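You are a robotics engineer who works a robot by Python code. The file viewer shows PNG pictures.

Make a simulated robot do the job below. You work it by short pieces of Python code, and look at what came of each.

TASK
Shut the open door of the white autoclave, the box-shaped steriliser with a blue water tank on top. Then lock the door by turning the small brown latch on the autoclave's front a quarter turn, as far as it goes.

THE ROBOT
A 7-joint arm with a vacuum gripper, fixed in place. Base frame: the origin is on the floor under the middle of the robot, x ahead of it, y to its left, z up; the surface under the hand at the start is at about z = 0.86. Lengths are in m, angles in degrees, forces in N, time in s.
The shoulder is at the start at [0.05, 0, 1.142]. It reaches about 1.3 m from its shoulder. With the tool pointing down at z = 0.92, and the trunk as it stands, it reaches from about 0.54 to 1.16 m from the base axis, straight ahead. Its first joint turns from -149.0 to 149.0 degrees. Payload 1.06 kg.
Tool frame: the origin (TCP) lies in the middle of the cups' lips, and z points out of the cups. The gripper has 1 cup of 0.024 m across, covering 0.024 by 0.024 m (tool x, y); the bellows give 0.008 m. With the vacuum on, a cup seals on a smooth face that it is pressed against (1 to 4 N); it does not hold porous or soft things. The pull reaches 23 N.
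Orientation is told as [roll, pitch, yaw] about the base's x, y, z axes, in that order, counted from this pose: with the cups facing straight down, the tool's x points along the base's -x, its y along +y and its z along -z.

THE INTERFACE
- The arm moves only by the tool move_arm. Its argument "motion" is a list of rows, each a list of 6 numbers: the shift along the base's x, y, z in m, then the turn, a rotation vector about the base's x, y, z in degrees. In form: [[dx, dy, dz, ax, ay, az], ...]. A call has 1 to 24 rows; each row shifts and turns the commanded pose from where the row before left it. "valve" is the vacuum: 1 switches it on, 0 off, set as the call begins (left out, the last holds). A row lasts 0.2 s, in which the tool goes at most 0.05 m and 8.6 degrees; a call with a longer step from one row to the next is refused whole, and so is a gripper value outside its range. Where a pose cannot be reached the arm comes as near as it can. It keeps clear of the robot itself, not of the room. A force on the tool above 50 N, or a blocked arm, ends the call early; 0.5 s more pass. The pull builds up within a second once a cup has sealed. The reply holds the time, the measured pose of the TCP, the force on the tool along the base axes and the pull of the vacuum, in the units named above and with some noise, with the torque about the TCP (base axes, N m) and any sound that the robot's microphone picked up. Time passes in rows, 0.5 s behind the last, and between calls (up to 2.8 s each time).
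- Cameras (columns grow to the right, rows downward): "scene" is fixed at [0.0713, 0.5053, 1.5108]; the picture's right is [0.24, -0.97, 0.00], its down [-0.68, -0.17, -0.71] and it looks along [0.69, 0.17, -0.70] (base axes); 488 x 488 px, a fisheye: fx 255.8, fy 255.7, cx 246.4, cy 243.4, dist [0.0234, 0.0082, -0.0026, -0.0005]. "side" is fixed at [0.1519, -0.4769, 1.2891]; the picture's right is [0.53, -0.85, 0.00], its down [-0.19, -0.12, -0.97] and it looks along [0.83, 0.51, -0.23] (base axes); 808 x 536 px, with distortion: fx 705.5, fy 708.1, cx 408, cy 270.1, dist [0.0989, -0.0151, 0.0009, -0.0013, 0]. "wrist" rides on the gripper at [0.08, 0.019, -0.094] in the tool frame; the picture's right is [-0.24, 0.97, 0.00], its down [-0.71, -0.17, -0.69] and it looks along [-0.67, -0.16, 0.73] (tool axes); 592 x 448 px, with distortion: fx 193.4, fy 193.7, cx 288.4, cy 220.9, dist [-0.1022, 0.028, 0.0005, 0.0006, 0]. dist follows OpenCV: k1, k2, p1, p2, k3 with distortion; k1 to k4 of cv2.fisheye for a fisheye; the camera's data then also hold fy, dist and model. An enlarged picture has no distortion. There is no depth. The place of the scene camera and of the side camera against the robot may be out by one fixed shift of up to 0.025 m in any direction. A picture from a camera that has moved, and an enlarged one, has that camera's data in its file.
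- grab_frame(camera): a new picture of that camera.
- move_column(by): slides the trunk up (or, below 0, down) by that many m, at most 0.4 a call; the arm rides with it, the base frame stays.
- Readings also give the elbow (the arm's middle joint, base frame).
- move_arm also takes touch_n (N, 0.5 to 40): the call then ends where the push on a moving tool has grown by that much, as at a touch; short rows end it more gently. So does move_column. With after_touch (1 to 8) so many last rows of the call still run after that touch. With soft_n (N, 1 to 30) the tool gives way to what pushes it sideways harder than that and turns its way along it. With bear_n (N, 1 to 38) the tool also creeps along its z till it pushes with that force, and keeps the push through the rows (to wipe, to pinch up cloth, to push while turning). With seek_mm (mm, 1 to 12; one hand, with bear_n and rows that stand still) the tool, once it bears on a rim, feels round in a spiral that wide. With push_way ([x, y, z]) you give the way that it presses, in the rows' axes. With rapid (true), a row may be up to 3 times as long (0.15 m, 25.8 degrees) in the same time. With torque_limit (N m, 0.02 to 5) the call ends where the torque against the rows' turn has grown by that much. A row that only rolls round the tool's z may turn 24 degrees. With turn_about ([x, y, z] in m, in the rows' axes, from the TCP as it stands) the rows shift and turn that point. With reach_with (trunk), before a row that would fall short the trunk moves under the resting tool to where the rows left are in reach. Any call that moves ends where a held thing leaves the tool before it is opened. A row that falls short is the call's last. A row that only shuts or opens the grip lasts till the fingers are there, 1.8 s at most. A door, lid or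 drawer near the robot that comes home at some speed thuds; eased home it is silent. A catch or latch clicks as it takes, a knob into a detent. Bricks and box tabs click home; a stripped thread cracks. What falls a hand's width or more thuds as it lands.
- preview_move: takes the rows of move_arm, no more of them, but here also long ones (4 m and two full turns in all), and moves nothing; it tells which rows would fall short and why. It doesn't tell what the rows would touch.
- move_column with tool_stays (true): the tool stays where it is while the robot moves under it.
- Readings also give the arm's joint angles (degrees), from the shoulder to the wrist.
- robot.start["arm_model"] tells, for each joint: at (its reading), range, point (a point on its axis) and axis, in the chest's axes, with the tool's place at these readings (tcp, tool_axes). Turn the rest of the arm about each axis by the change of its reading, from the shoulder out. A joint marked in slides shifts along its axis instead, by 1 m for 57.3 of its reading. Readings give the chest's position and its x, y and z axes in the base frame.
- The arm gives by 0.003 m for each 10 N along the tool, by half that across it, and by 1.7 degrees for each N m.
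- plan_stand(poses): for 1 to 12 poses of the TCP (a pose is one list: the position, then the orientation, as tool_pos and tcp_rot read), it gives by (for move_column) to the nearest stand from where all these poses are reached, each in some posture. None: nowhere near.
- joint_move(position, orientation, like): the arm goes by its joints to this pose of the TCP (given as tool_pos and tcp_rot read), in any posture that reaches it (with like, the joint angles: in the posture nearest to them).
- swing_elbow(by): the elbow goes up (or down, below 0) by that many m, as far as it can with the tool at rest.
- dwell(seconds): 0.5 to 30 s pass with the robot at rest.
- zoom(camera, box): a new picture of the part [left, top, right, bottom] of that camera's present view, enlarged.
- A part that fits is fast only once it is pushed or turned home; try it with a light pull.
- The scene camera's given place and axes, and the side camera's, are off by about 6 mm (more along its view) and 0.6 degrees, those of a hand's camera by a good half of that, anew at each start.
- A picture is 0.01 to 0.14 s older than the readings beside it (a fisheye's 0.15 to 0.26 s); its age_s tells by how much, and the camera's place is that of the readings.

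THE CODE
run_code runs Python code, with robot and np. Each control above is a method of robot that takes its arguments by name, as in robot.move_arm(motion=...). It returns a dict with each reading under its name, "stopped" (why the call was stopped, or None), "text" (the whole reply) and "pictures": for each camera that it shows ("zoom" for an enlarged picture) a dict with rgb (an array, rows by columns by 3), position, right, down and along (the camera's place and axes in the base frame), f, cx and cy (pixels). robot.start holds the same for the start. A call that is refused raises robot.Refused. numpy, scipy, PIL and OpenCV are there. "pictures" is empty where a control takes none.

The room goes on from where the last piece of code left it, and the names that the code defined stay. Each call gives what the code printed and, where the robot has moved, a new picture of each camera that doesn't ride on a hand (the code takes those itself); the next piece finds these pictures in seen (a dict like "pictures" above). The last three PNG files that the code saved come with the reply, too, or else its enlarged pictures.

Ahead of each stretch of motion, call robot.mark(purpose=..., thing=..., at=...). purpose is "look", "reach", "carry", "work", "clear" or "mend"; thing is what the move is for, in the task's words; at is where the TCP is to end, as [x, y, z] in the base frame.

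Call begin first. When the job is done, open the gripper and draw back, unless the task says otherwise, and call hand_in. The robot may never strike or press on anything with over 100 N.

Request:
begin()

```text
The code runs in /workdir/runs/start0.
time: 0.0
tool_pos: [0.9377, -0.0678, 1.2537]
tcp_rot: [0.0, 0.0, 0.0]
wrist_force: [0.6, -0.7, 0.4]
torque: [0.01, 0.02, -0.02]
pull: 0.0
joint angles: [4.4, 108.9, 11.8, 14.6, 0.0, -108.9, -4.4]
elbow: [0.8464, -0.062, 1.4111]
trunk travel left (down, up): [-0.637, 0.073]
chest position: [-0.0003, -0.0003, 1.1414]
chest axes: [[1.0, 0.0, 0.0], [0.0, 1.0, 0.0], [0.0, 0.0, 1.0]]
at 0 s; pictures: scene, side
```

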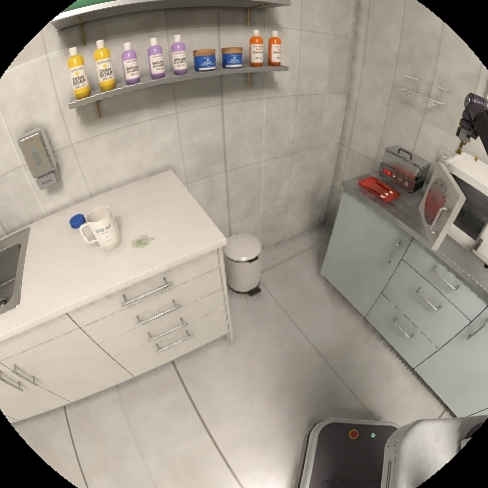

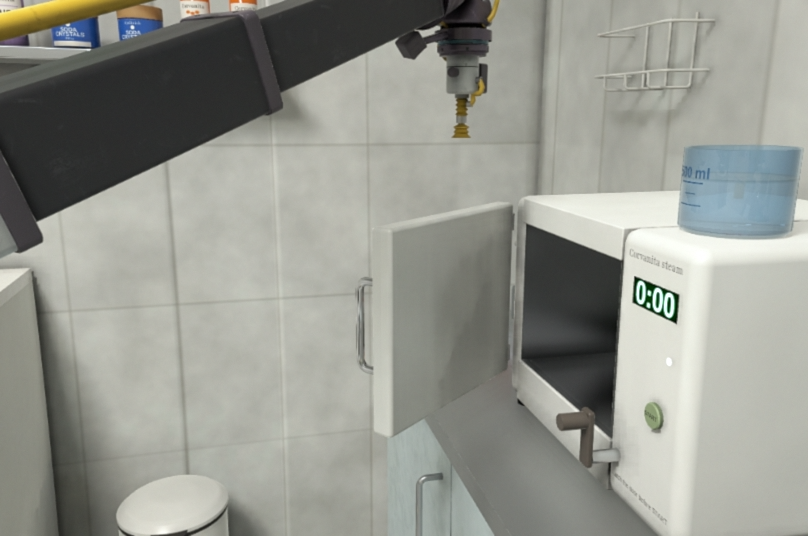

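```python
from PIL import Image
import json
print({k:(v if k!='pictures' else list(v)) for k,v in robot.start.items()})
for k,p in robot.start['pictures'].items():
    print(k,{a:b for a,b in p.items() if a!='rgb'})
w=robot.grab_frame(camera='wrist')
print(w['text'])
p=w['pictures']['wrist']; print({a:b for a,b in p.items() if a!='rgb'})
W0=p
Image.fromarray(p['rgb']).resize((1184,896),Image.LANCZOS).save('w0.png')
z=robot.zoom(camera='side',box=[510,350,690,530]); Z1=z['pictures']['zoom']; print({a:b for a,b in Z1.items() if a!='rgb'},Z1['rgb'].shape)
Image.fromarray(Z1['rgb']).save('z1.png')
z=robot.zoom(camera='scene',box=[368,140,488,280]); Z2=z['pictures']['zoom']; print({a:b for a,b in Z2.items() if a!='rgb'},Z2['rgb'].shape)
Image.fromarray(Z2['rgb']).save('z2.png')
```

```text
{'stopped': None, 'text': 'time: 0.0\ntool_pos: [0.9377, -0.0678, 1.2537]\ntcp_rot: [0.0, 0.0, 0.0]\nwrist_force: [0.6, -0.7, 0.4]\ntorque: [0.01, 0.02, -0.02]\npull: 0.0\njoint angles: [4.4, 108.9, 11.8, 14.6, 0.0, -108.9, -4.4]\nelbow: [0.8464, -0.062, 1.4111]\ntrunk travel left (down, up): [-0.637, 0.073]\nchest position: [-0.0003, -0.0003, 1.1414]\nchest axes: [[1.0, 0.0, 0.0], [0.0, 1.0, 0.0], [0.0, 0.0, 1.0]]', 'time': 0.0, 'tool_pos': [0.9377, -0.0678, 1.2537], 'tcp_rot': [0.0, 0.0, 0.0], 'wrist_force': [0.6, -0.7, 0.4], 'torque': [0.01, 0.02, -0.02], 'pull': 0.0, 'joint angles': [4.4, 108.9, 11.8, 14.6, 0.0, -108.9, -4.4], 'elbow': [0.8464, -0.062, 1.4111], 'trunk travel left (down, up)': [-0.637, 0.073], 'chest position': [-0.0003, -0.0003, 1.1414], 'chest axes': [[1.0, 0.0, 0.0], [0.0, 1.0, 0.0], [0.0, 0.0, 1.0]], 'pictures': ['scene', 'wrist', 'side'], 'arm_model': {'at': [4.37, 108.89, 11.78, 14.58, 0.01, -108.89, -4.36], 'range': [[-147.0, 147.0], [38.0, 138.0], [0.0, 18.0], [0.0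, 18.0], [-164.0, 164.0], [-115.0, 115.0], [-172.0, 172.0]], 'point': [[0.05, 0.0, -0.1299], [0.0499, 0.0, 0.0001], [0.5836, -0.0409, 0.1832], [0.8424, -0.0607, 0.272], [0.8424, -0.0607, 0.272], [0.9368, -0.0679, 0.3044], [0.9368, -0.0679, 0.2394]], 'axis': [[0.0, 0.0, -1.0], [-0.0763, -0.9971, 0.0], [0.9434, -0.0722, 0.3238], [0.9434, -0.0722, 0.3238], [0.9434, -0.0722, 0.3238], [-0.0762, -0.9971, -0.0001], [0.0, 0.0001, -1.0]], 'slides': [False, False, True, True, False, False, False], 'tcp': [0.9368, -0.0679, 0.1114], 'tool_axes': [[-1.0, 0.0002, 0.0], [0.0002, 1.0, 0.0001], [0.0, 0.0001, -1.0]]}}
scene {'position': array([0.0713, 0.5053, 1.5108]), 'right': array([ 0.2396, -0.9709,  0.    ]), 'down': array([-0.683 , -0.1686, -0.7106]), 'along': array([ 0.6899,  0.1703, -0.7035]), 'f': 255.8, 'cx': 246.4, 'cy': 243.4, 'fy': 255.7, 'dist': array([ 0.0234,  0.0082, -0.0026, -0.0005]), 'model': 'fisheye', 'age_s': 0.235}
wrist {'position': array([ 0.8586, -0.0491,  1.3457]), 'right': array([2.349e-01, 9.720e-01, 7.000e-04]), 'down': array([ 0.7085, -0.1717,  0.6846]), 'along': array([ 0.6655, -0.1602, -0.729 ]), 'f': 193.4, 'cx': 288.4, 'cy': 220.9, 'fy': 193.7, 'dist': array([-0.1022,  0.028 ,  0.0005,  0.0006,  0.    ]), 'model': 'radial', 'age_s': 0.037}
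side {'position': array([ 0.1519, -0.4769,  1.2891]), 'right': array([ 0.5257, -0.8506,  0.    ]), 'down': array([-0.1921, -0.1187, -0.9742]), 'along': array([ 0.8287,  0.5122, -0.2258]), 'f': 705.5, 'cx': 408.0, 'cy': 270.1, 'fy': 708.1, 'dist': array([ 0.0989, -0.0151,  0.0009, -0.0013,  0.    ]), 'model': 'radial', 'age_s': 0.115}
taken
{'position': array([ 0.8586, -0.0491,  1.3457]), 'right': array([2.349e-01, 9.720e-01, 7.000e-04]), 'down': array([ 0.7085, -0.1717,  0.6846]), 'along': array([ 0.6655, -0.1602, -0.729 ]), 'f': 193.4, 'cx': 288.4, 'cy': 220.9, 'fy': 193.7, 'dist': array([-0.1022,  0.028 ,  0.0005,  0.0006,  0.    ]), 'model': 'radial', 'age_s': 0.037}
{'position': array([ 0.1519, -0.4769,  1.2891]), 'right': array([ 0.5257, -0.8506,  0.    ]), 'down': array([-0.1921, -0.1187, -0.9742]), 'along': array([ 0.8287,  0.5122, -0.2258]), 'f': 2149.9, 'cx': -172.8, 'cy': -238.7, 'age_s': 0.115} (539, 808, 3)
{'position': array([0.0713, 0.5053, 1.5108]), 'right': array([ 0.2396, -0.9709,  0.    ]), 'down': array([-0.683 , -0.1686, -0.7106]), 'along': array([ 0.6899,  0.1703, -0.7035]), 'f': 534.0, 'cx': -274.8, 'cy': 353.1, 'age_s': 0.235} (488, 488, 3)
at 0 s; pictures: w0.png, z1.png, z2.png
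```

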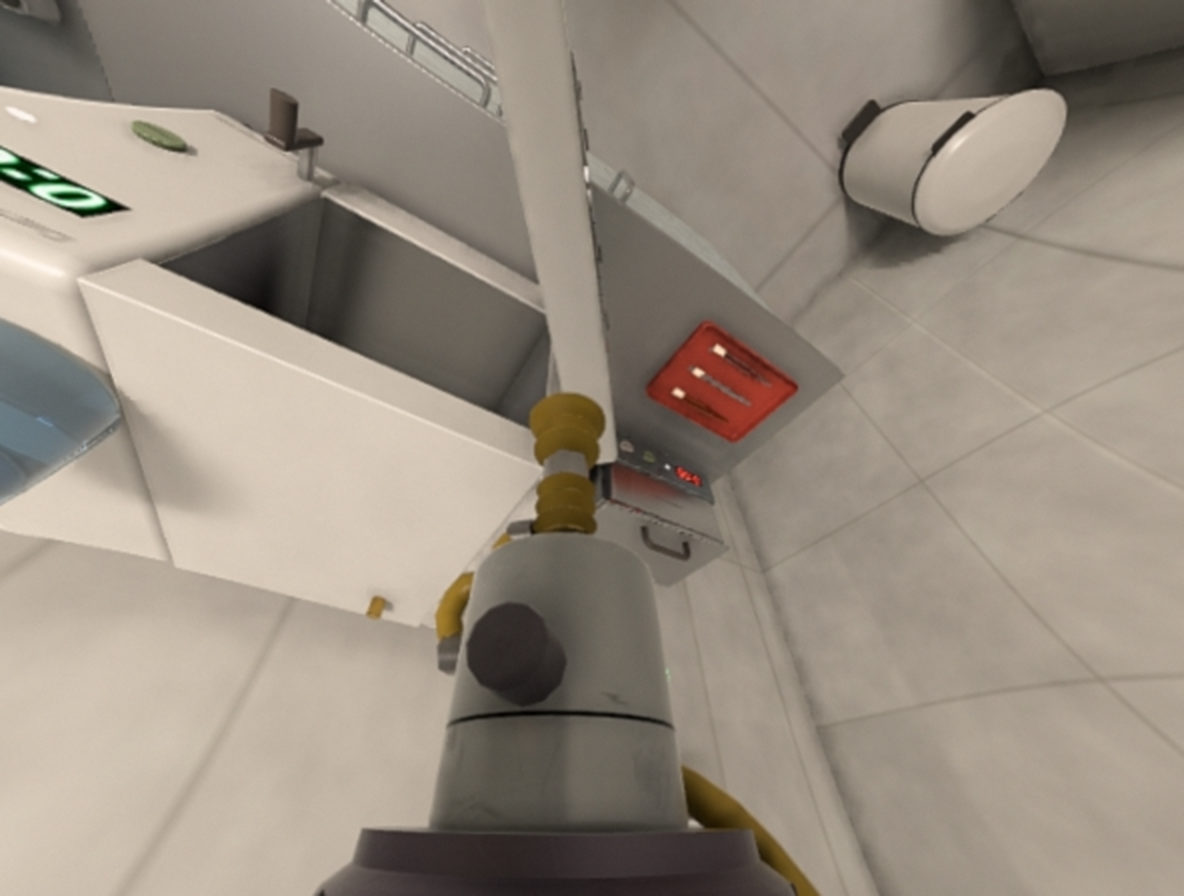

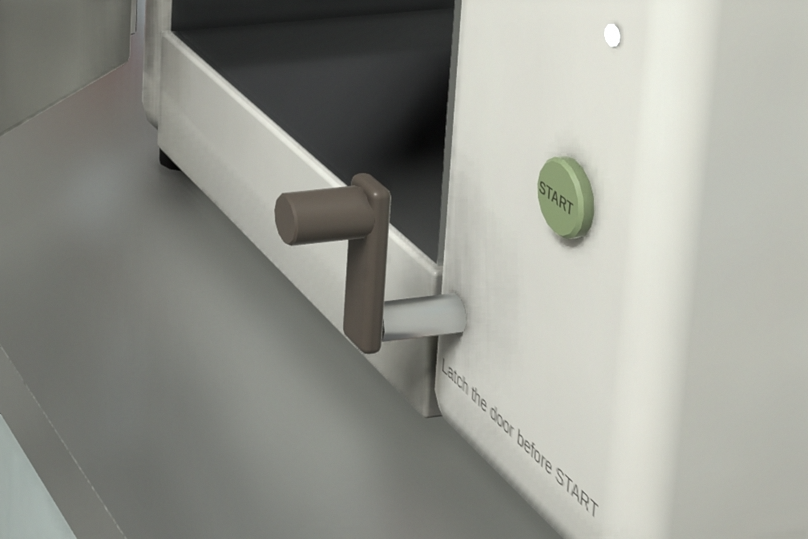

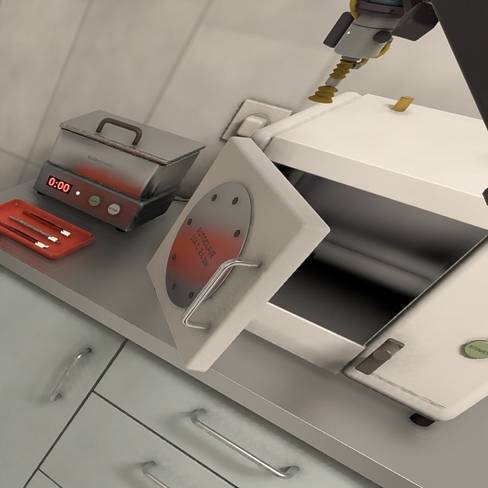

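```python
import cv2
def ray(p,u,v):
    if 'dist' in p and p.get('dist') is not None:
        K=np.array([[p['f'],0,p['cx']],[0,p['fy'],p['cy']],[0,0,1.]])
        pts=np.array([[[u,v]]],float)
        if p['model']=='fisheye': x,y=cv2.fisheye.undistortPoints(pts,K,np.array(p['dist']))[0,0]
        else: x,y=cv2.undistortPointsIter(pts,K,np.array(p['dist']),None,None,(3,200,1e-10))[0,0]
    else:
        x=(u-p['cx'])/p['f']; y=(v-p['cy'])/p.get('fy',p['f'])
    d=np.array(p['right'])*x+np.array(p['down'])*y+np.array(p['along'])
    return np.array(p['position']),d/np.linalg.norm(d)
def tri(*rs):
    A=np.zeros((3,3));b=np.zeros(3)
    for o,d in rs:
        M=np.eye(3)-np.outer(d,d);A+=M;b+=M@o
    x=np.linalg.solve(A,b)
    return x,[round(float(np.linalg.norm(np.cross(x-o,d))),4) for o,d in rs]
def proj(p,X):
    X=np.atleast_2d(X)-p['position']
    c=np.stack([X@p['right'],X@p['down'],X@p['along']],1)
    K=np.array([[p['f'],0,p['cx']],[0,p.get('fy',p['f']),p['cy']],[0,0,1.]])
    if p.get('dist') is not None:
        if p['model']=='fisheye': return cv2.fisheye.projectPoints(c[None],np.zeros(3),np.zeros(3),K,np.array(p['dist']))[0].reshape(-1,2)
        return cv2.projectPoints(c,np.zeros(3),np.zeros(3),K,np.array(p['dist']))[0].reshape(-1,2)
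    return (c@K.T)[:,:2]/c[:,2:]
def zm(cam,box,name,scale=1):
    z=robot.zoom(camera=cam,box=box)['pictures']['zoom']
    im=Image.fromarray(z['rgb'])
    if scale!=1: im=im.resize((im.width*scale,im.height*scale),Image.LANCZOS)
    im.save(name); print(name,z['rgb'].shape,z['f'],z['cx'],z['cy'])
    return z
Z3=zm('side',[330,180,690,450],'z3.png')
Z4=zm('wrist',[70,20,220,133],'z4.png',2)
Z5=zm('scene',[415,145,488,270],'z5.png',2)
```

```text
z3.png (539, 808, 3) 1422.2 202.0 180.3
z4.png (450, 592, 3) 665.5 833.3 762.8
z5.png (488, 488, 3) 674.7 -492.7 389.3
at 0 s; pictures: z3.png, z4.png, z5.png
```

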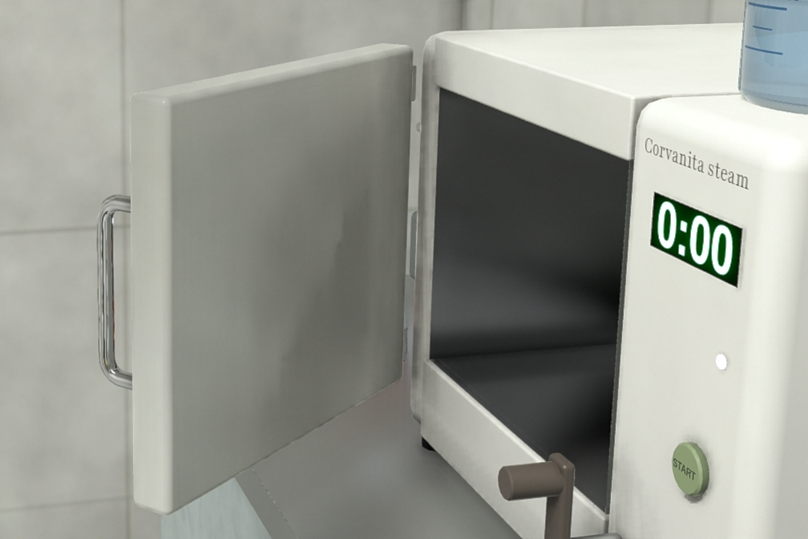

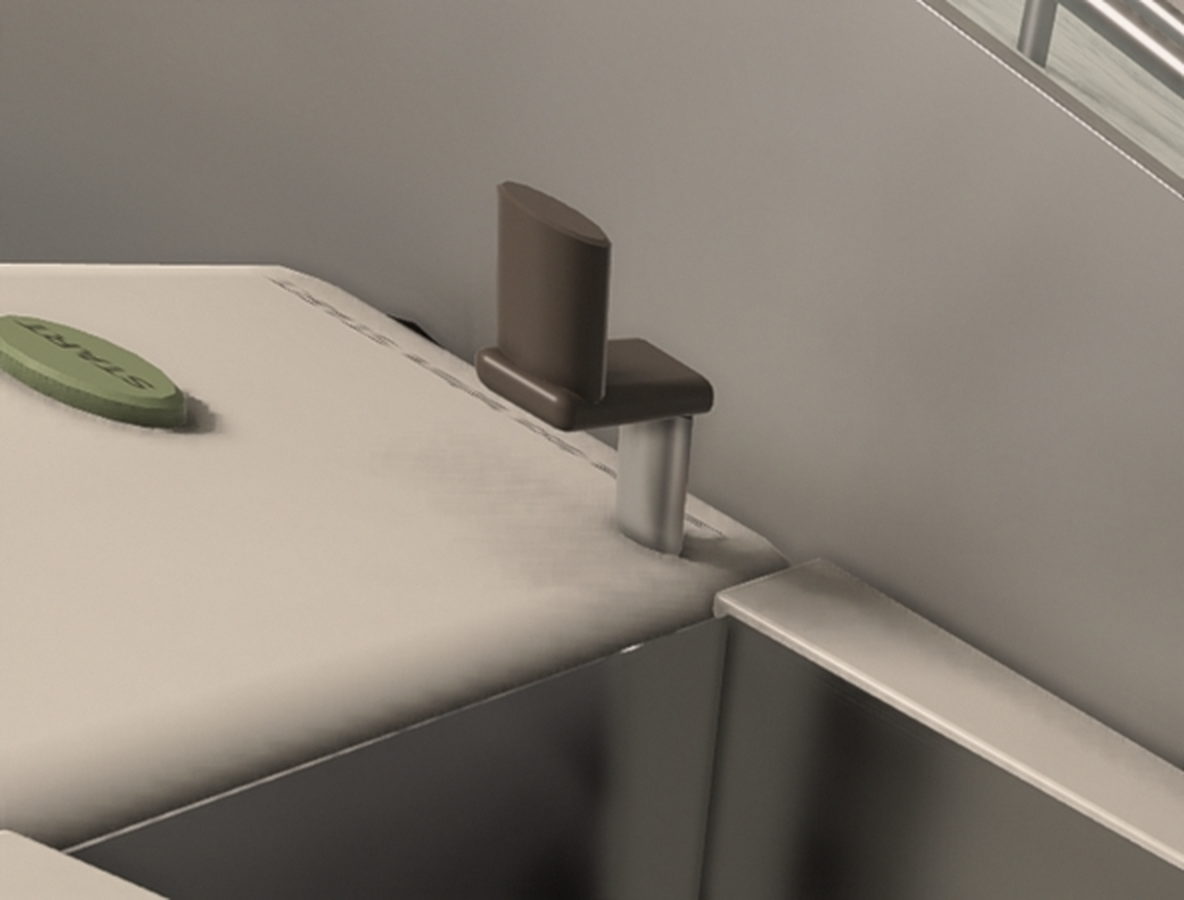

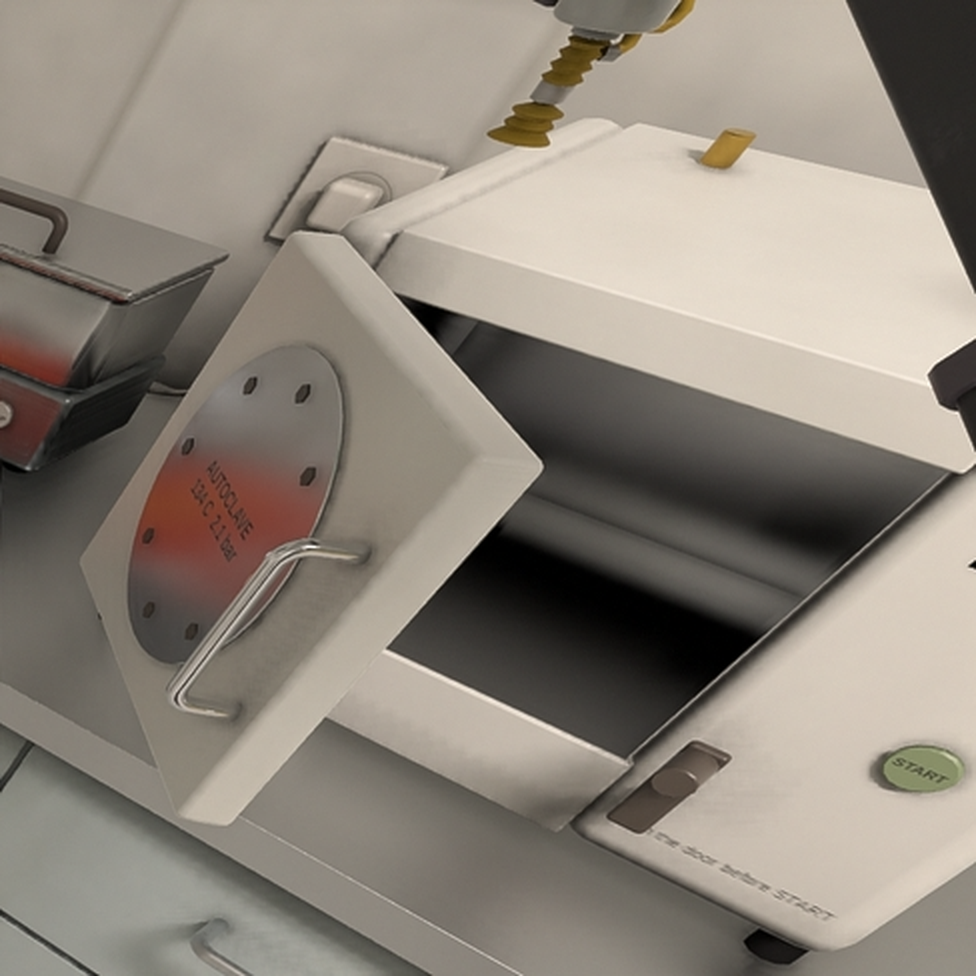

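```python
S0=robot.start['pictures']['side']
h=lambda p,u,v:(p,(u+.5)/2-.5,(v+.5)/2-.5)
obs={
'start':[(Z1,558,197),h(Z4,88,357),h(Z5,922,768)],
'knob':[(Z1,286,219),h(Z4,554,212),h(Z5,671,783)],
'sillTR':[(Z1,438,268),h(Z4,718,598),h(Z5,632,762)],
'sillBR':[(Z1,424,416),h(Z4,820,560),h(Z5,557,830)],
'cup':[(S0,461,137),h(Z5,518,138)],
'beamTR':[(Z3,632,97),h(W0,80,279)],
'beamBR':[(Z3,630,158),h(W0,141,259),h(Z5,962,472)],
'beamTL':[(Z3,438,38),h(Z5,400,232)],
'dTFi':[(Z3,170,100),h(Z5,542,465)],
'dTFo':[(Z3,133,95),h(Z5,478,456)],
'dBFi':[(Z3,168,514),h(Z5,228,825)],
'dBFo':[(Z3,135,503),h(Z5,182,820)],
'dTHi':[(Z3,411,46),h(Z5,343,236)],
'dTHo':[(Z3,385,43),h(Z5,292,232),h(W0,615,461)],
}
np.set_printoptions(precision=4,suppress=True)
for k,o in obs.items():
    rs=[ray(*a) for a in o]
    print(k,*tri(*rs))
    if len(o)==3: print('    ',tri(rs[0],rs[1]),tri(rs[0],rs[2]),tri(rs[1],rs[2]))
print(proj(S0,[0.9377,-0.0678,1.2537]),proj(Z5,[0.9377,-0.0678,1.2537])*2,proj(W0,[0.9377,-0.0678,1.2537])*2)
Z6=zm('side',[380,0,560,150],'z6.png')
Z7=zm('wrist',[200,0,400,260],'z7.png',2)
```

```text
start [ 0.8003 -0.3435  1.0113] [0.0051, 0.002, 0.0065]
     (array([ 0.7985, -0.3444,  1.0069]), [0.0005, 0.0005]) (array([ 0.8019, -0.3447,  1.0112]), [0.0057, 0.0057]) (array([ 0.7997, -0.3377,  1.0185]), [0.0023, 0.0023])
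knob [ 0.8003 -0.257   0.9814] [0.004, 0.0015, 0.0046]
     (array([ 0.7981, -0.2583,  0.9785]), [0.0007, 0.0007]) (array([ 0.8029, -0.2572,  0.9802]), [0.0041, 0.0041]) (array([ 0.8001, -0.2535,  0.9873]), [0.0005, 0.0005])
sillTR [ 0.8613 -0.2921  0.9475] [0.0044, 0.0016, 0.0054]
     (array([ 0.8598, -0.2931,  0.9437]), [0.0003, 0.0003]) (array([ 0.8639, -0.293 ,  0.9467]), [0.0047, 0.0047]) (array([ 0.8597, -0.2869,  0.9552]), [0.0004, 0.0004])
sillBR [ 0.8598 -0.2922  0.8906] [0.0045, 0.0006, 0.0049]
     (array([ 0.8587, -0.2928,  0.8867]), [0.0011, 0.0011]) (array([ 0.8609, -0.2925,  0.8901]), [0.0047, 0.0047]) (array([ 0.8591, -0.2885,  0.8974]), [0.0003, 0.0003])
cup [ 0.9487 -0.0633  1.2555] [0.0047, 0.0047]
beamTR [ 0.859  -0.2919  1.1702] [0.0007, 0.0007]
beamBR [ 0.8618 -0.2902  1.1433] [0.0054, 0.0034, 0.0073]
     (array([ 0.8588, -0.2927,  1.1389]), [0.0001, 0.0001]) (array([ 0.8673, -0.2918,  1.1427]), [0.0057, 0.0057]) (array([ 0.8582, -0.2806,  1.1517]), [0.0019, 0.0019])
beamTL [ 1.0542 -0.1086  1.1696] [0.0044, 0.0044]
dTFi [ 0.7887 -0.0645  1.1617] [0.004, 0.004]
dTFo [ 0.7906 -0.039   1.1618] [0.004, 0.004]
dBFi [ 0.7818 -0.066   0.9211] [0.0028, 0.0028]
dBFo [ 0.7822 -0.0423  0.9206] [0.0016, 0.0016]
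dTHi [ 1.0615 -0.086   1.1618] [0.0045, 0.0045]
dTHo [ 1.0605 -0.0652  1.1596] [0.0014, 0.0082, 0.0072]
     (array([ 1.0687, -0.0628,  1.1603]), [0.0033, 0.0033]) (array([ 1.0524, -0.069 ,  1.1593]), [0.0002, 0.0002]) (array([ 1.0572, -0.0639,  1.1624]), [0.0076, 0.0076])
[[461.0302 135.1349]] [[528.4879 159.5184]] [[577.8712 430.0252]]
z6.png (539, 808, 3) 2590.2 177.8 975.1
z7.png (450, 592, 3) 306.5 276.2 386.3
at 0 s; pictures: z6.png, z7.png
```

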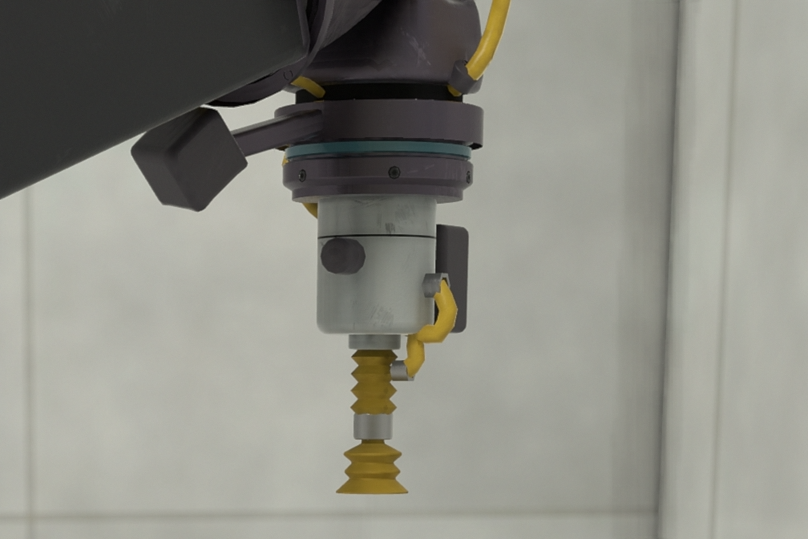

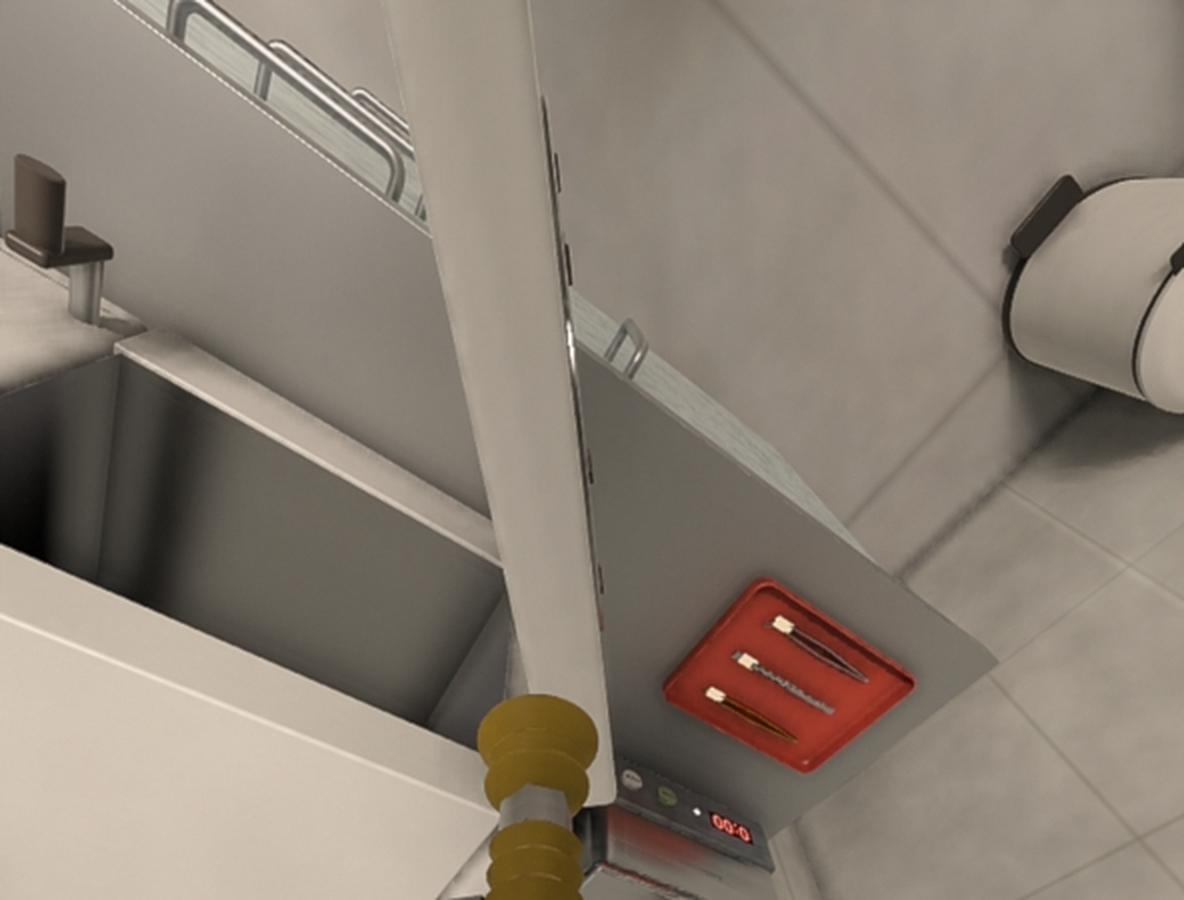

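```python
Z8=zm('side',[460,185,580,275],'z8.png')
Z9=zm('side',[440,320,580,420],'z9.png')
Z10=zm('wrist',[240,150,340,250],'z10.png',2)
```

```text
z8.png (539, 808, 3) 4246.4 -267.5 509.4
z9.png (539, 808, 3) 3828.2 -146.6 -267.9
z10.png (450, 592, 3) 857.9 288.7 320.5
at 0 s; pictures: z8.png, z9.png, z10.png
```

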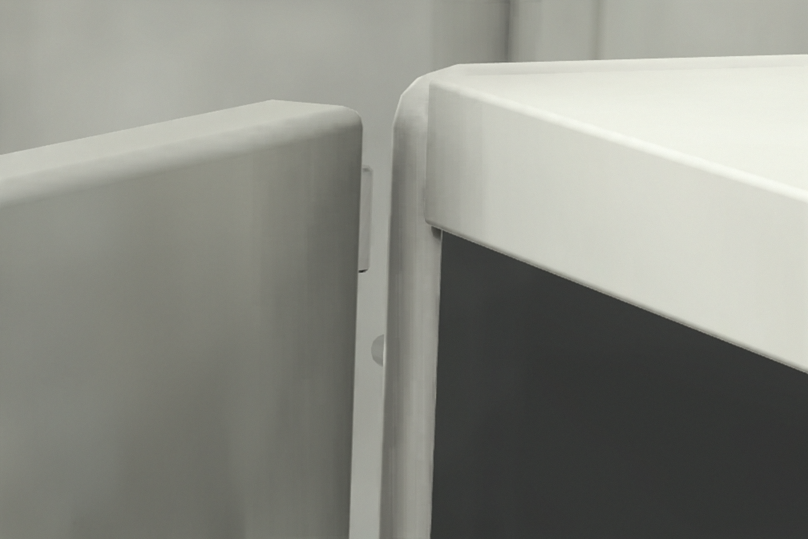

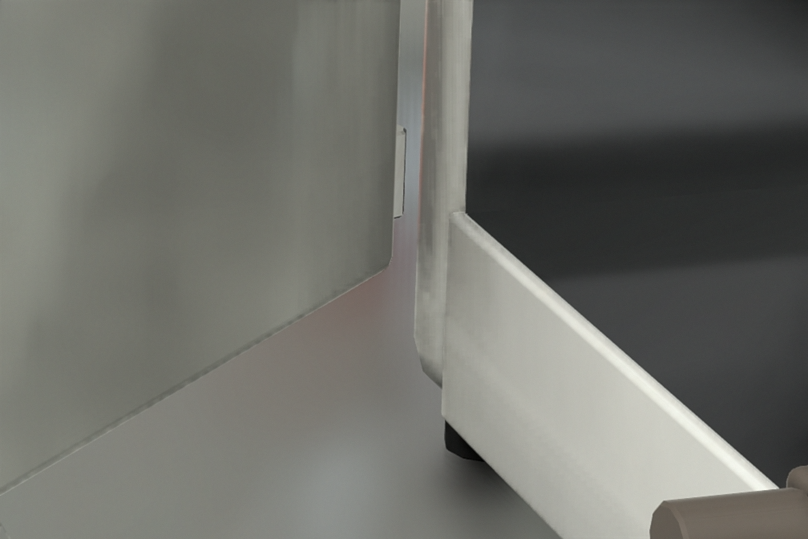

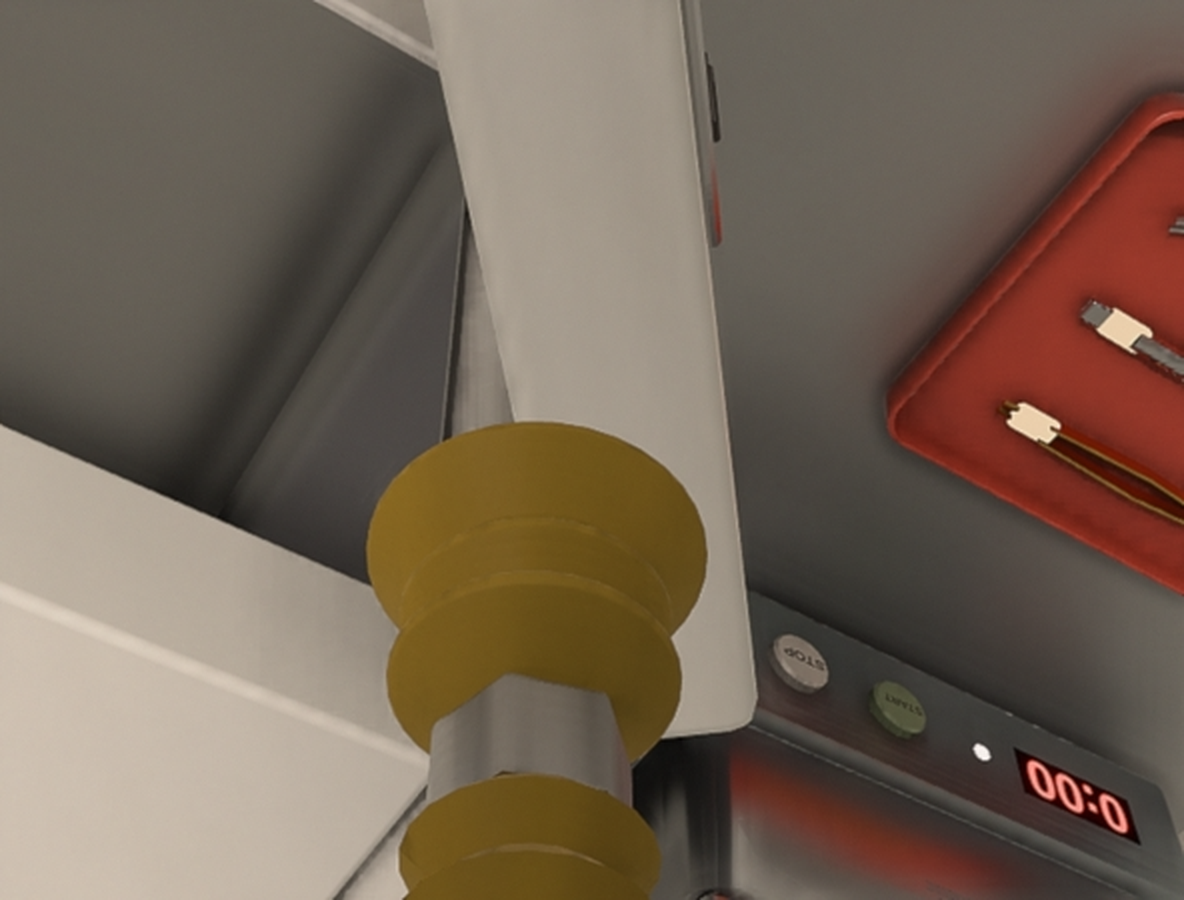

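```python
from scipy.optimize import least_squares
from scipy.spatial.transform import Rotation as Rot
for p in (S0,Z1,Z3,Z6,Z8,Z9): p['cam']=0
for p in (W0,Z4,Z7,Z10): p['cam']=1
for p in (Z2,Z5): p['cam']=2
obs['cup']=[(Z6,372,492),h(Z5,518,138),h(Z10,537,553)]
obs['beamTL']=[(Z8,429,81),h(Z5,400,232),h(Z10,440,770)]
obs['beamBL']=[(Z8,426,224)]
obs['sillTL']=[(Z9,451,213)]
obs['sillBL']=[(Z9,443,417)]
obs['dTHo']=[(Z8,272,100),h(Z5,292,232),h(Z10,755,728)]
obs['dTHi']=[(Z8,362,108),h(Z5,343,236)]
obs['hT']=[(Z3,106,204),h(Z5,283,549)]
obs['hB']=[(Z3,108,374),h(Z5,172,700)]
def camray(o,c):
    p,u,v=o; pos,d=ray(p,u,v); B=np.stack([p['right'],p['down'],p['along']],1)
    return pos,d,B,p['cam']
def fit(obs,verbose=True):
    st=['beamTR','beamBR','sillTR','sillBR','beamTL','beamBL','sillTL','sillBL']
    free=[k for k in obs if k not in st and k not in known]
    pre={k:[camray(o,None) for o in v] for k,v in obs.items()}
    x0=np.r_[np.zeros(18),0.859,-0.292,np.radians(44),0.265,1.17,1.139,0.944,0.887,np.concatenate([tri(*[r[:2] for r in pre[k]])[0] for k in free])]
    def pts(x):
        O=x[18:20];u=np.array([np.cos(x[20]),np.sin(x[20])]);P=dict(known)
        for i,k in enumerate(st): P[k]=np.r_[O+u*x[21]*(i//4),x[22+i%4]]
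        for i,k in enumerate(free): P[k]=x[26+3*i:29+3*i]
        return P
    def res(x):
        P=pts(x);r=[]
        C=x[:18].reshape(3,6)
        for k,v in pre.items():
            for pos,d,B,c in v:
                o=pos+B@C[c,:3]; dd=Rot.from_rotvec(B@C[c,3:]).apply(d)
                e=P[k]-o; r+=list(np.cross(e,dd)/(0.002 if k[0] in 'dh' else 0.0007))
        for c,(sp,sr) in enumerate([(.01,.008),(.003,.005),(.01,.008)]):
            r+=list(C[c,:3]/sp)+list(C[c,3:]/sr)
        return np.array(r)
    s=least_squares(res,x0,loss='soft_l1')
    x=s.x;P=pts(x);O=np.r_[x[18:20],0];u=np.array([np.cos(x[20]),np.sin(x[20]),0]);n=np.array([-u[1],u[0],0])
    if verbose:
        print('cost',s.cost,'\n',x[:18].reshape(3,6),'\nang',np.degrees(x[20]),'W',x[21])
        for k,v in P.items(): print(k,v,np.array([(v-O)@u,(v-O)@n]))
    return x,P,O,u,n
known={'cup':np.array([0.9377,-0.0678,1.2537])}
x,P,O,U,N=fit(obs)
```

```text
cost 11.589799438925233 
 [[-0.0008  0.0066 -0.0065  0.0089  0.0006 -0.001 ]
 [ 0.0031  0.0024 -0.0001  0.0017  0.     -0.0001]
 [ 0.0114  0.0048  0.0052  0.011  -0.0055  0.0138]] 
ang 45.06091396111929 W 0.2565391677874599
cup [ 0.9377 -0.0678  1.2537] [0.2136 0.1049]
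beamTR [ 0.8611 -0.2931  1.17  ] [0. 0.]
beamBR [ 0.8611 -0.2931  1.1383] [0. 0.]
sillTR [ 0.8611 -0.2931  0.9419] [0. 0.]
sillBR [ 0.8611 -0.2931  0.8843] [0. 0.]
beamTL [ 1.0423 -0.1115  1.17  ] [ 0.2565 -0.    ]
beamBL [ 1.0423 -0.1115  1.1383] [ 0.2565 -0.    ]
sillTL [ 1.0423 -0.1115  0.9419] [ 0.2565 -0.    ]
sillBL [ 1.0423 -0.1115  0.8843] [ 0.2565 -0.    ]
start [ 0.7998 -0.3455  1.0051] [-0.0804  0.0064]
knob [ 0.7999 -0.2578  0.976 ] [-0.0183  0.0683]
dTFi [ 0.782  -0.0667  1.1597] [0.1044 0.216 ]
dTFo [ 0.7837 -0.0413  1.1601] [0.1236 0.2326]
dBFi [ 0.7796 -0.0659  0.9188] [0.1033 0.2183]
dBFo [ 0.7798 -0.0422  0.9187] [0.1202 0.2348]
dTHi [ 1.0522 -0.0907  1.1616] [0.2783 0.0077]
dTHo [ 1.0558 -0.0655  1.1608] [0.2987 0.023 ]
hT [ 0.8037 -0.0075  1.0897] [0.1616 0.2423]
hB [ 0.8022 -0.0087  0.9861] [0.1597 0.2426]
at 0 s; pictures: none, as the robot has not moved
```

```python
R0=Rot.from_matrix(np.diag([-1.,1,-1]))
def Rh(yaw):  # horizontal tool pointing along azimuth yaw, camera on the robot's side
    return Rot.from_euler('z',yaw+90,degrees=True)*Rot.from_euler('x',-90,degrees=True)*R0
cmd=[np.array(robot.start['tool_pos']),R0]
def rows(poses,start=None):
    p,R=start or cmd; out=[]
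    for q,Q in poses:
        out.append([float(a) for a in np.r_[q-p,(Q*R.inv()).as_rotvec(degrees=True)]]);p,R=q,Q
    return out
Hg=np.array([1.052,-0.0907,0])
def door(a,off=0,r=0.222,z=1.12):
    t=np.radians(225.06-a); d=np.array([np.cos(t),np.sin(t),0]); nn=np.array([d[1],-d[0],0])
    return Hg+d*r+nn*(0.025+off)+[0,0,z],Rh(-44.94-a)
def bez(c,s):
    c=[np.array(a,float) for a in c]
    while len(c)>1: c=[a*(1-s)+b*s for a,b in zip(c,c[1:])]
    return c[0]
def ease(n,k=2):
    w=np.array([min(1,(i+1)/(k+1),(n-i)/(k+1)) for i in range(n)]);return np.cumsum(w)/w.sum()
g,G=door(50.2,0.025);print(g,G.as_matrix())
rv=(G*R0.inv()).as_rotvec()
app=[(bez([cmd[0],[0.90,0.01,1.26],[0.84,0.04,1.13],g],s),Rot.from_rotvec(rv*s)*R0) for s in ease(14)]
print(np.array(rows(app)))
print(np.array([a for a,b in app]))
print(robot.preview_move(motion=rows(app+[door(a) for a in (50,40,30,20,10,0)]+[(O+U*-0.04+N*0.045+[0,0,.975],Rh(-45)),(O+U*0.02+N*0.045+[0,0,.955],Rh(-45))]))['text'])
```

```text
[ 0.8354 -0.021   1.12  ] [[-0.996   0.     -0.0896]
 [ 0.0896  0.     -0.996 ]
 [-0.     -1.     -0.    ]]
[[-0.0032  0.0064  0.0002 -2.4982  0.1121 -0.1121]
 [-0.0067  0.0121 -0.0013 -4.9963  0.2243 -0.2243]
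 [-0.0105  0.0163 -0.0059 -7.4945  0.3364 -0.3364]
 [-0.0109  0.014  -0.0098 -7.4945  0.3364 -0.3364]
 [-0.011   0.0116 -0.0128 -7.4945  0.3364 -0.3364]
 [-0.0109  0.009  -0.0149 -7.4945  0.3364 -0.3364]
 [-0.0104  0.0062 -0.0162 -7.4945  0.3364 -0.3364]
 [-0.0098  0.0033 -0.0165 -7.4945  0.3364 -0.3364]
 [-0.0088  0.0003 -0.016  -7.4945  0.3364 -0.3364]
 [-0.0076 -0.0029 -0.0145 -7.4945  0.3364 -0.3364]
 [-0.0061 -0.0062 -0.0122 -7.4945  0.3364 -0.3364]
 [-0.0043 -0.0097 -0.009  -7.4945  0.3364 -0.3364]
 [-0.0018 -0.0085 -0.0037 -4.9963  0.2243 -0.2243]
 [-0.0005 -0.0049 -0.0011 -2.4982  0.1121 -0.1121]]
[[ 0.9345 -0.0614  1.2539]
 [ 0.9279 -0.0494  1.2526]
 [ 0.9174 -0.0331  1.2467]
 [ 0.9065 -0.0191  1.2369]
 [ 0.8954 -0.0075  1.2241]
 [ 0.8846  0.0014  1.2091]
 [ 0.8741  0.0076  1.193 ]
 [ 0.8644  0.011   1.1765]
 [ 0.8556  0.0113  1.1605]
 [ 0.848   0.0084  1.146 ]
 [ 0.8419  0.0021  1.1338]
 [ 0.8376 -0.0076  1.1249]
 [ 0.8359 -0.0161  1.1211]
 [ 0.8354 -0.021   1.12  ]]
would fall short: row 7, 8, 9, 10, 11, 12, 13, 14, 15, 16, 17 (row 7: the arm would meet the robot's body; short by 0.018 m and 7.0 degrees; another posture of the arm reaches the last pose; with reach_with the robot looks for a place from which the rows are in reach)
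at 0 s; pictures: scene, side
```

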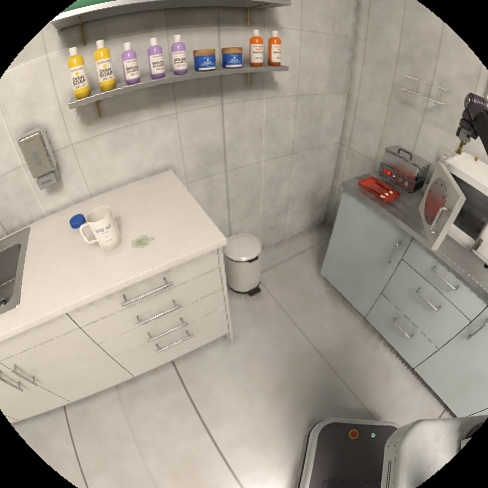

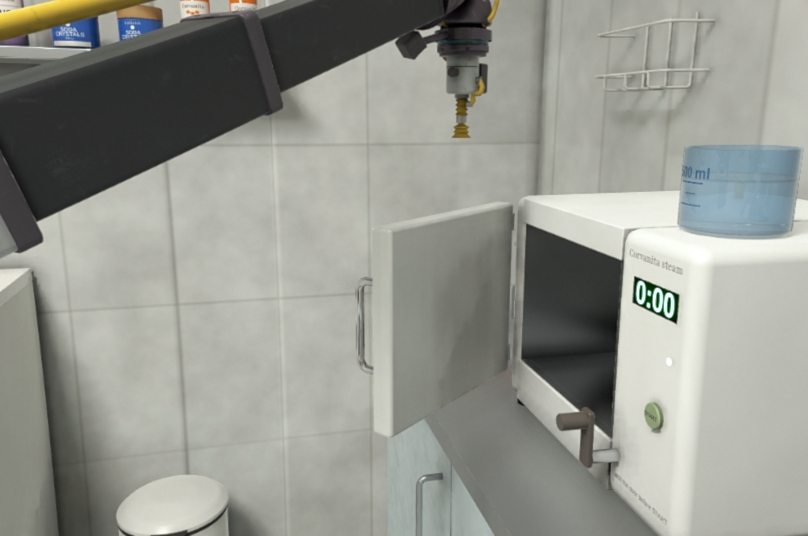

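```python
def wp(p,R,zs=1.1414):
    z=R.as_matrix()[:,2]; w=p-0.193*z; b=w-[0.05,0,zs]; return round(float(np.degrees(np.arccos(b@z/np.linalg.norm(b)))),1)
print([wp(*a) for a in app])
def mkapp(yaw):
    g,_=door(50.2,0.025);G=Rh(yaw)
    rv=(G*R0.inv()).as_rotvec()
    return [(bez([cmd[0],[0.90,0.01,1.26],[0.84,0.03,1.13],g],s),Rot.from_rotvec(rv*s)*R0) for s in ease(14)]
for yaw in (-90,-85,-80):
    app=mkapp(yaw);print(yaw,[wp(*a) for a in app])
    print(robot.preview_move(motion=rows(app+[(door(a)[0],Rh(max(yaw,-45-a))) for a in (50,40,30,20,10,0)]+[(O+U*-0.04+N*0.045+[0,0,.975],Rh(-45)),(O+U*0.02+N*0.045+[0,0,.955],Rh(-45))]))['text'])
```

```text
[109.0, 109.0, 108.9, 108.8, 108.6, 108.5, 108.3, 108.2, 108.0, 107.9, 107.8, 107.6, 107.3, 107.2]
-90 [108.8, 108.6, 108.2, 107.7, 107.0, 106.4, 105.7, 105.1, 104.5, 104.0, 103.5, 103.0, 102.6, 102.3]
would fall short: row 8, 9, 10 (row 8: the arm would meet the robot's body; short by 0.019 m and 7.0 degrees; another posture of the arm reaches the last pose; with reach_with the robot looks for a place from which the rows are in reach)
-85 [108.7, 108.3, 107.5, 106.6, 105.6, 104.5, 103.4, 102.3, 101.3, 100.3, 99.4, 98.5, 97.9, 97.6]
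every row is in reach
-80 [108.6, 108.0, 106.8, 105.5, 104.1, 102.6, 101.0, 99.5, 98.0, 96.6, 95.3, 94.0, 93.1, 92.7]
every row is in reach
at 0 s; pictures: scene, side
```

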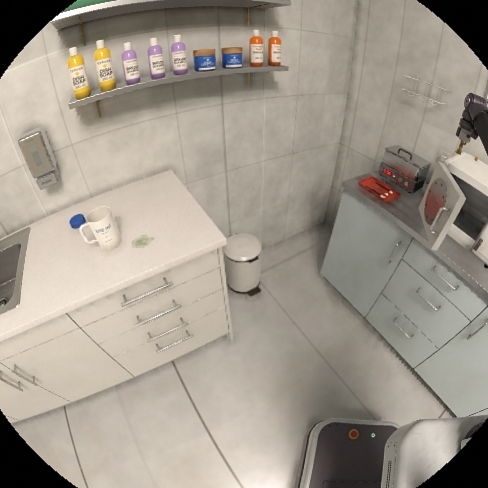

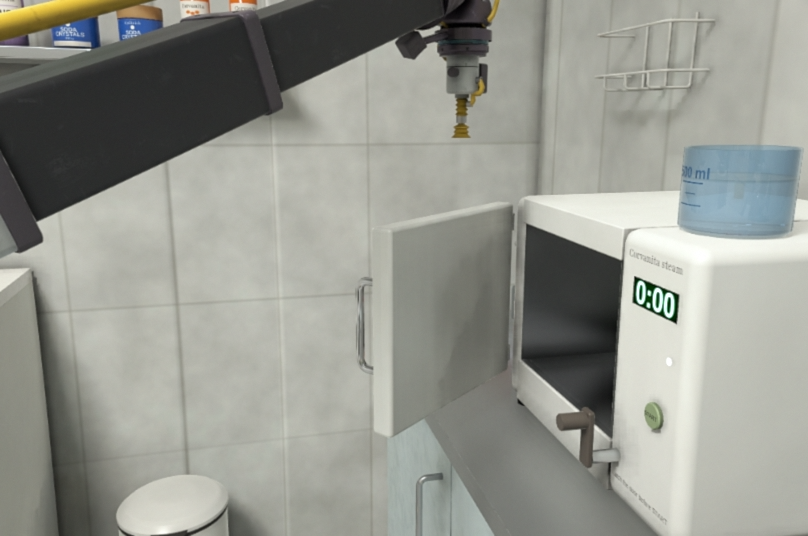

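```python
def go(poses,**kw):
    global cmd
    r=robot.move_arm(motion=rows(poses),**kw)
    print(r['text'])
    if r['stopped']:
        print('STOPPED',r['stopped'])
        cmd=[np.array(r['tool_pos']),Rot.from_euler('xyz',r['tcp_rot'],degrees=True)*R0]
    else: cmd=list(poses[-1])
    print('cmd',cmd[0]);return r
def wr(name):
    p=robot.grab_frame(camera='wrist')['pictures']['wrist'];p['cam']=1
    Image.fromarray(p['rgb']).resize((1184,896),Image.LANCZOS).save(name);return p
app=mkapp(-82)
print(robot.preview_move(motion=rows(app))['text'])
robot.mark(purpose='reach',thing='door of the autoclave',at=[float(a) for a in app[-1][0]])
r=go(app,valve=0)
W1=wr('w1.png')
```

```text
every row is in reach
time: 3.2
tool_pos: [0.8347, -0.0221, 1.1192]
tcp_rot: [-89.8, 0.0, 8.0]
wrist_force: [0.1, -0.4, -0.5]
torque: [-0.03, -0.03, 0.02]
pull: 0.1
joint angles: [-12.7, 88.4, 7.2, 9.8, -89.7, -94.7, 1.7]
elbow: [0.7114, 0.1481, 1.1248]
joints allow a turn about the tool's z of: [170.0, -170.0]
trunk travel left (down, up): [-0.637, 0.073]
chest position: [-0.0003, -0.0002, 1.1414]
chest axes: [[1.0, 0.0, -0.0001], [0.0, 1.0, -0.0001], [0.0001, 0.0001, 1.0]]
cmd [ 0.8354 -0.021   1.12  ]
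at 3 s; pictures: scene, side, w1.png
```

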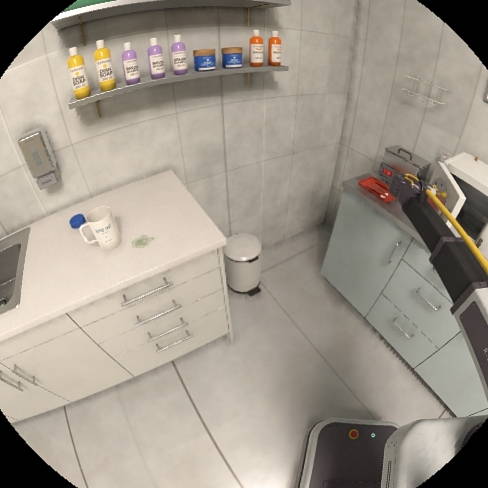

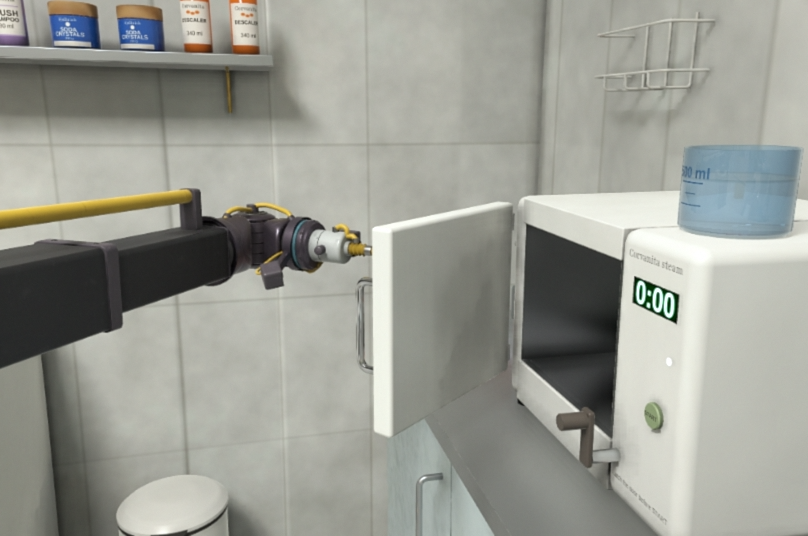

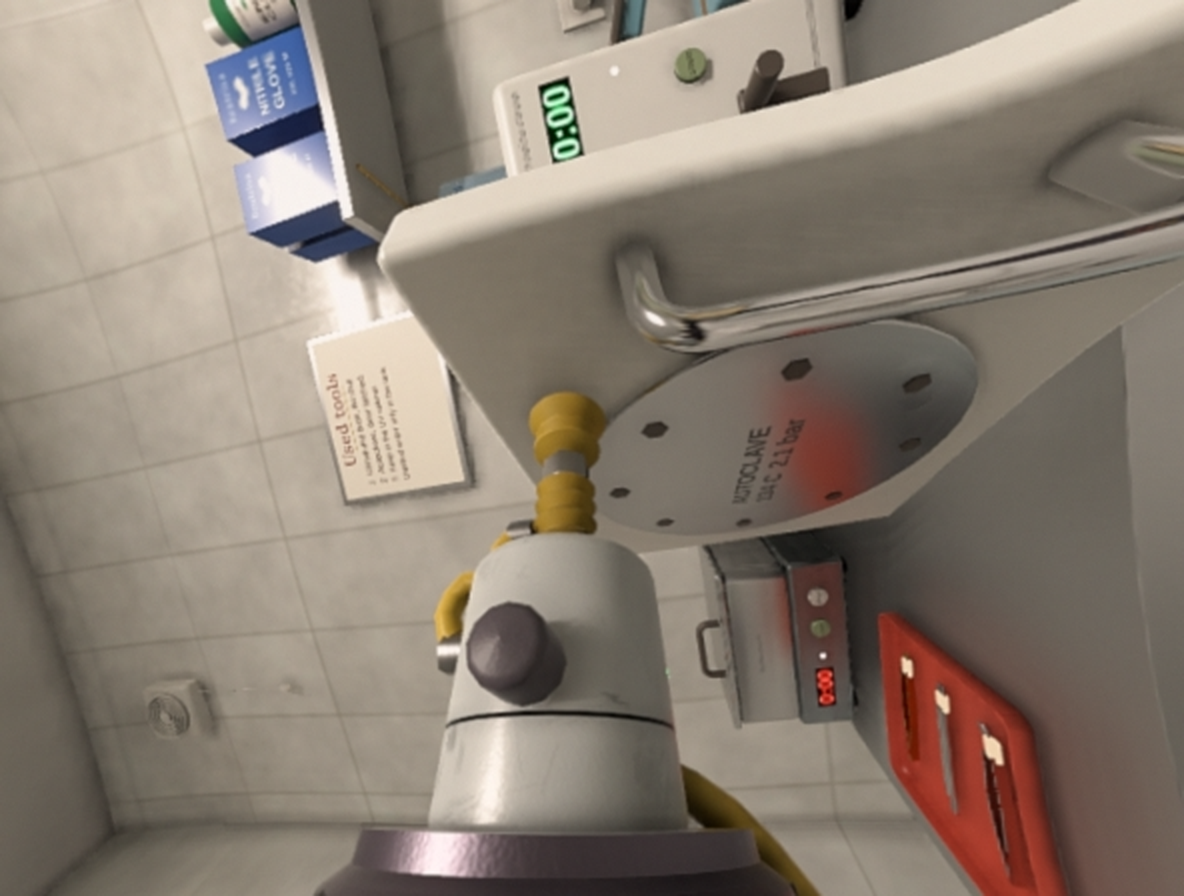

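```python
Z11=zm('wrist',[280,0,440,80],'z11.png',2);Z11['cam']=1
def dpose(a):
    # cup turns smoothly from -82 to square-on at the shut door
    return door(a)[0],Rh(-44.94-a*(82-44.94)/56.6)
arc=[dpose(56.6+(6-56.6)*s) for s in ease(22,3)]
print(np.array(rows(arc))[:4])
robot.mark(purpose='work',thing='door of the autoclave',at=[float(a) for a in door(0)[0]])
r=go(arc)
W2=wr('w2.png')
```

```text
z11.png (450, 592, 3) 649.2 31.5 882.9
[[ 0.0033 -0.0033  0.      0.      0.      0.4359]
 [-0.0015 -0.005   0.      0.     -0.      0.8719]
 [-0.002  -0.0075  0.      0.     -0.      1.3078]
 [-0.0023 -0.0101  0.     -0.      0.      1.7438]]
time: 7.9
tool_pos: [0.8633, -0.2114, 1.1205]
tcp_rot: [-90.0, 0.0, 40.8]
wrist_force: [0.4, -1.3, 0.3]
torque: [0.0, 0.02, 0.03]
pull: 0.0
joint angles: [5.4, 88.2, 4.8, 7.3, -91.7, -43.8, 2.5]
elbow: [0.6374, -0.0575, 1.126]
joints allow a turn about the tool's z of: [170.0, -170.0]
trunk travel left (down, up): [-0.637, 0.073]
chest position: [-0.0005, -0.0004, 1.1414]
chest axes: [[1.0, 0.0, 0.0001], [0.0, 1.0, 0.0001], [-0.0001, -0.0001, 1.0]]
cmd [ 0.8639 -0.2112  1.12  ]
at 8 s; pictures: scene, side, z11.png, w2.png
```

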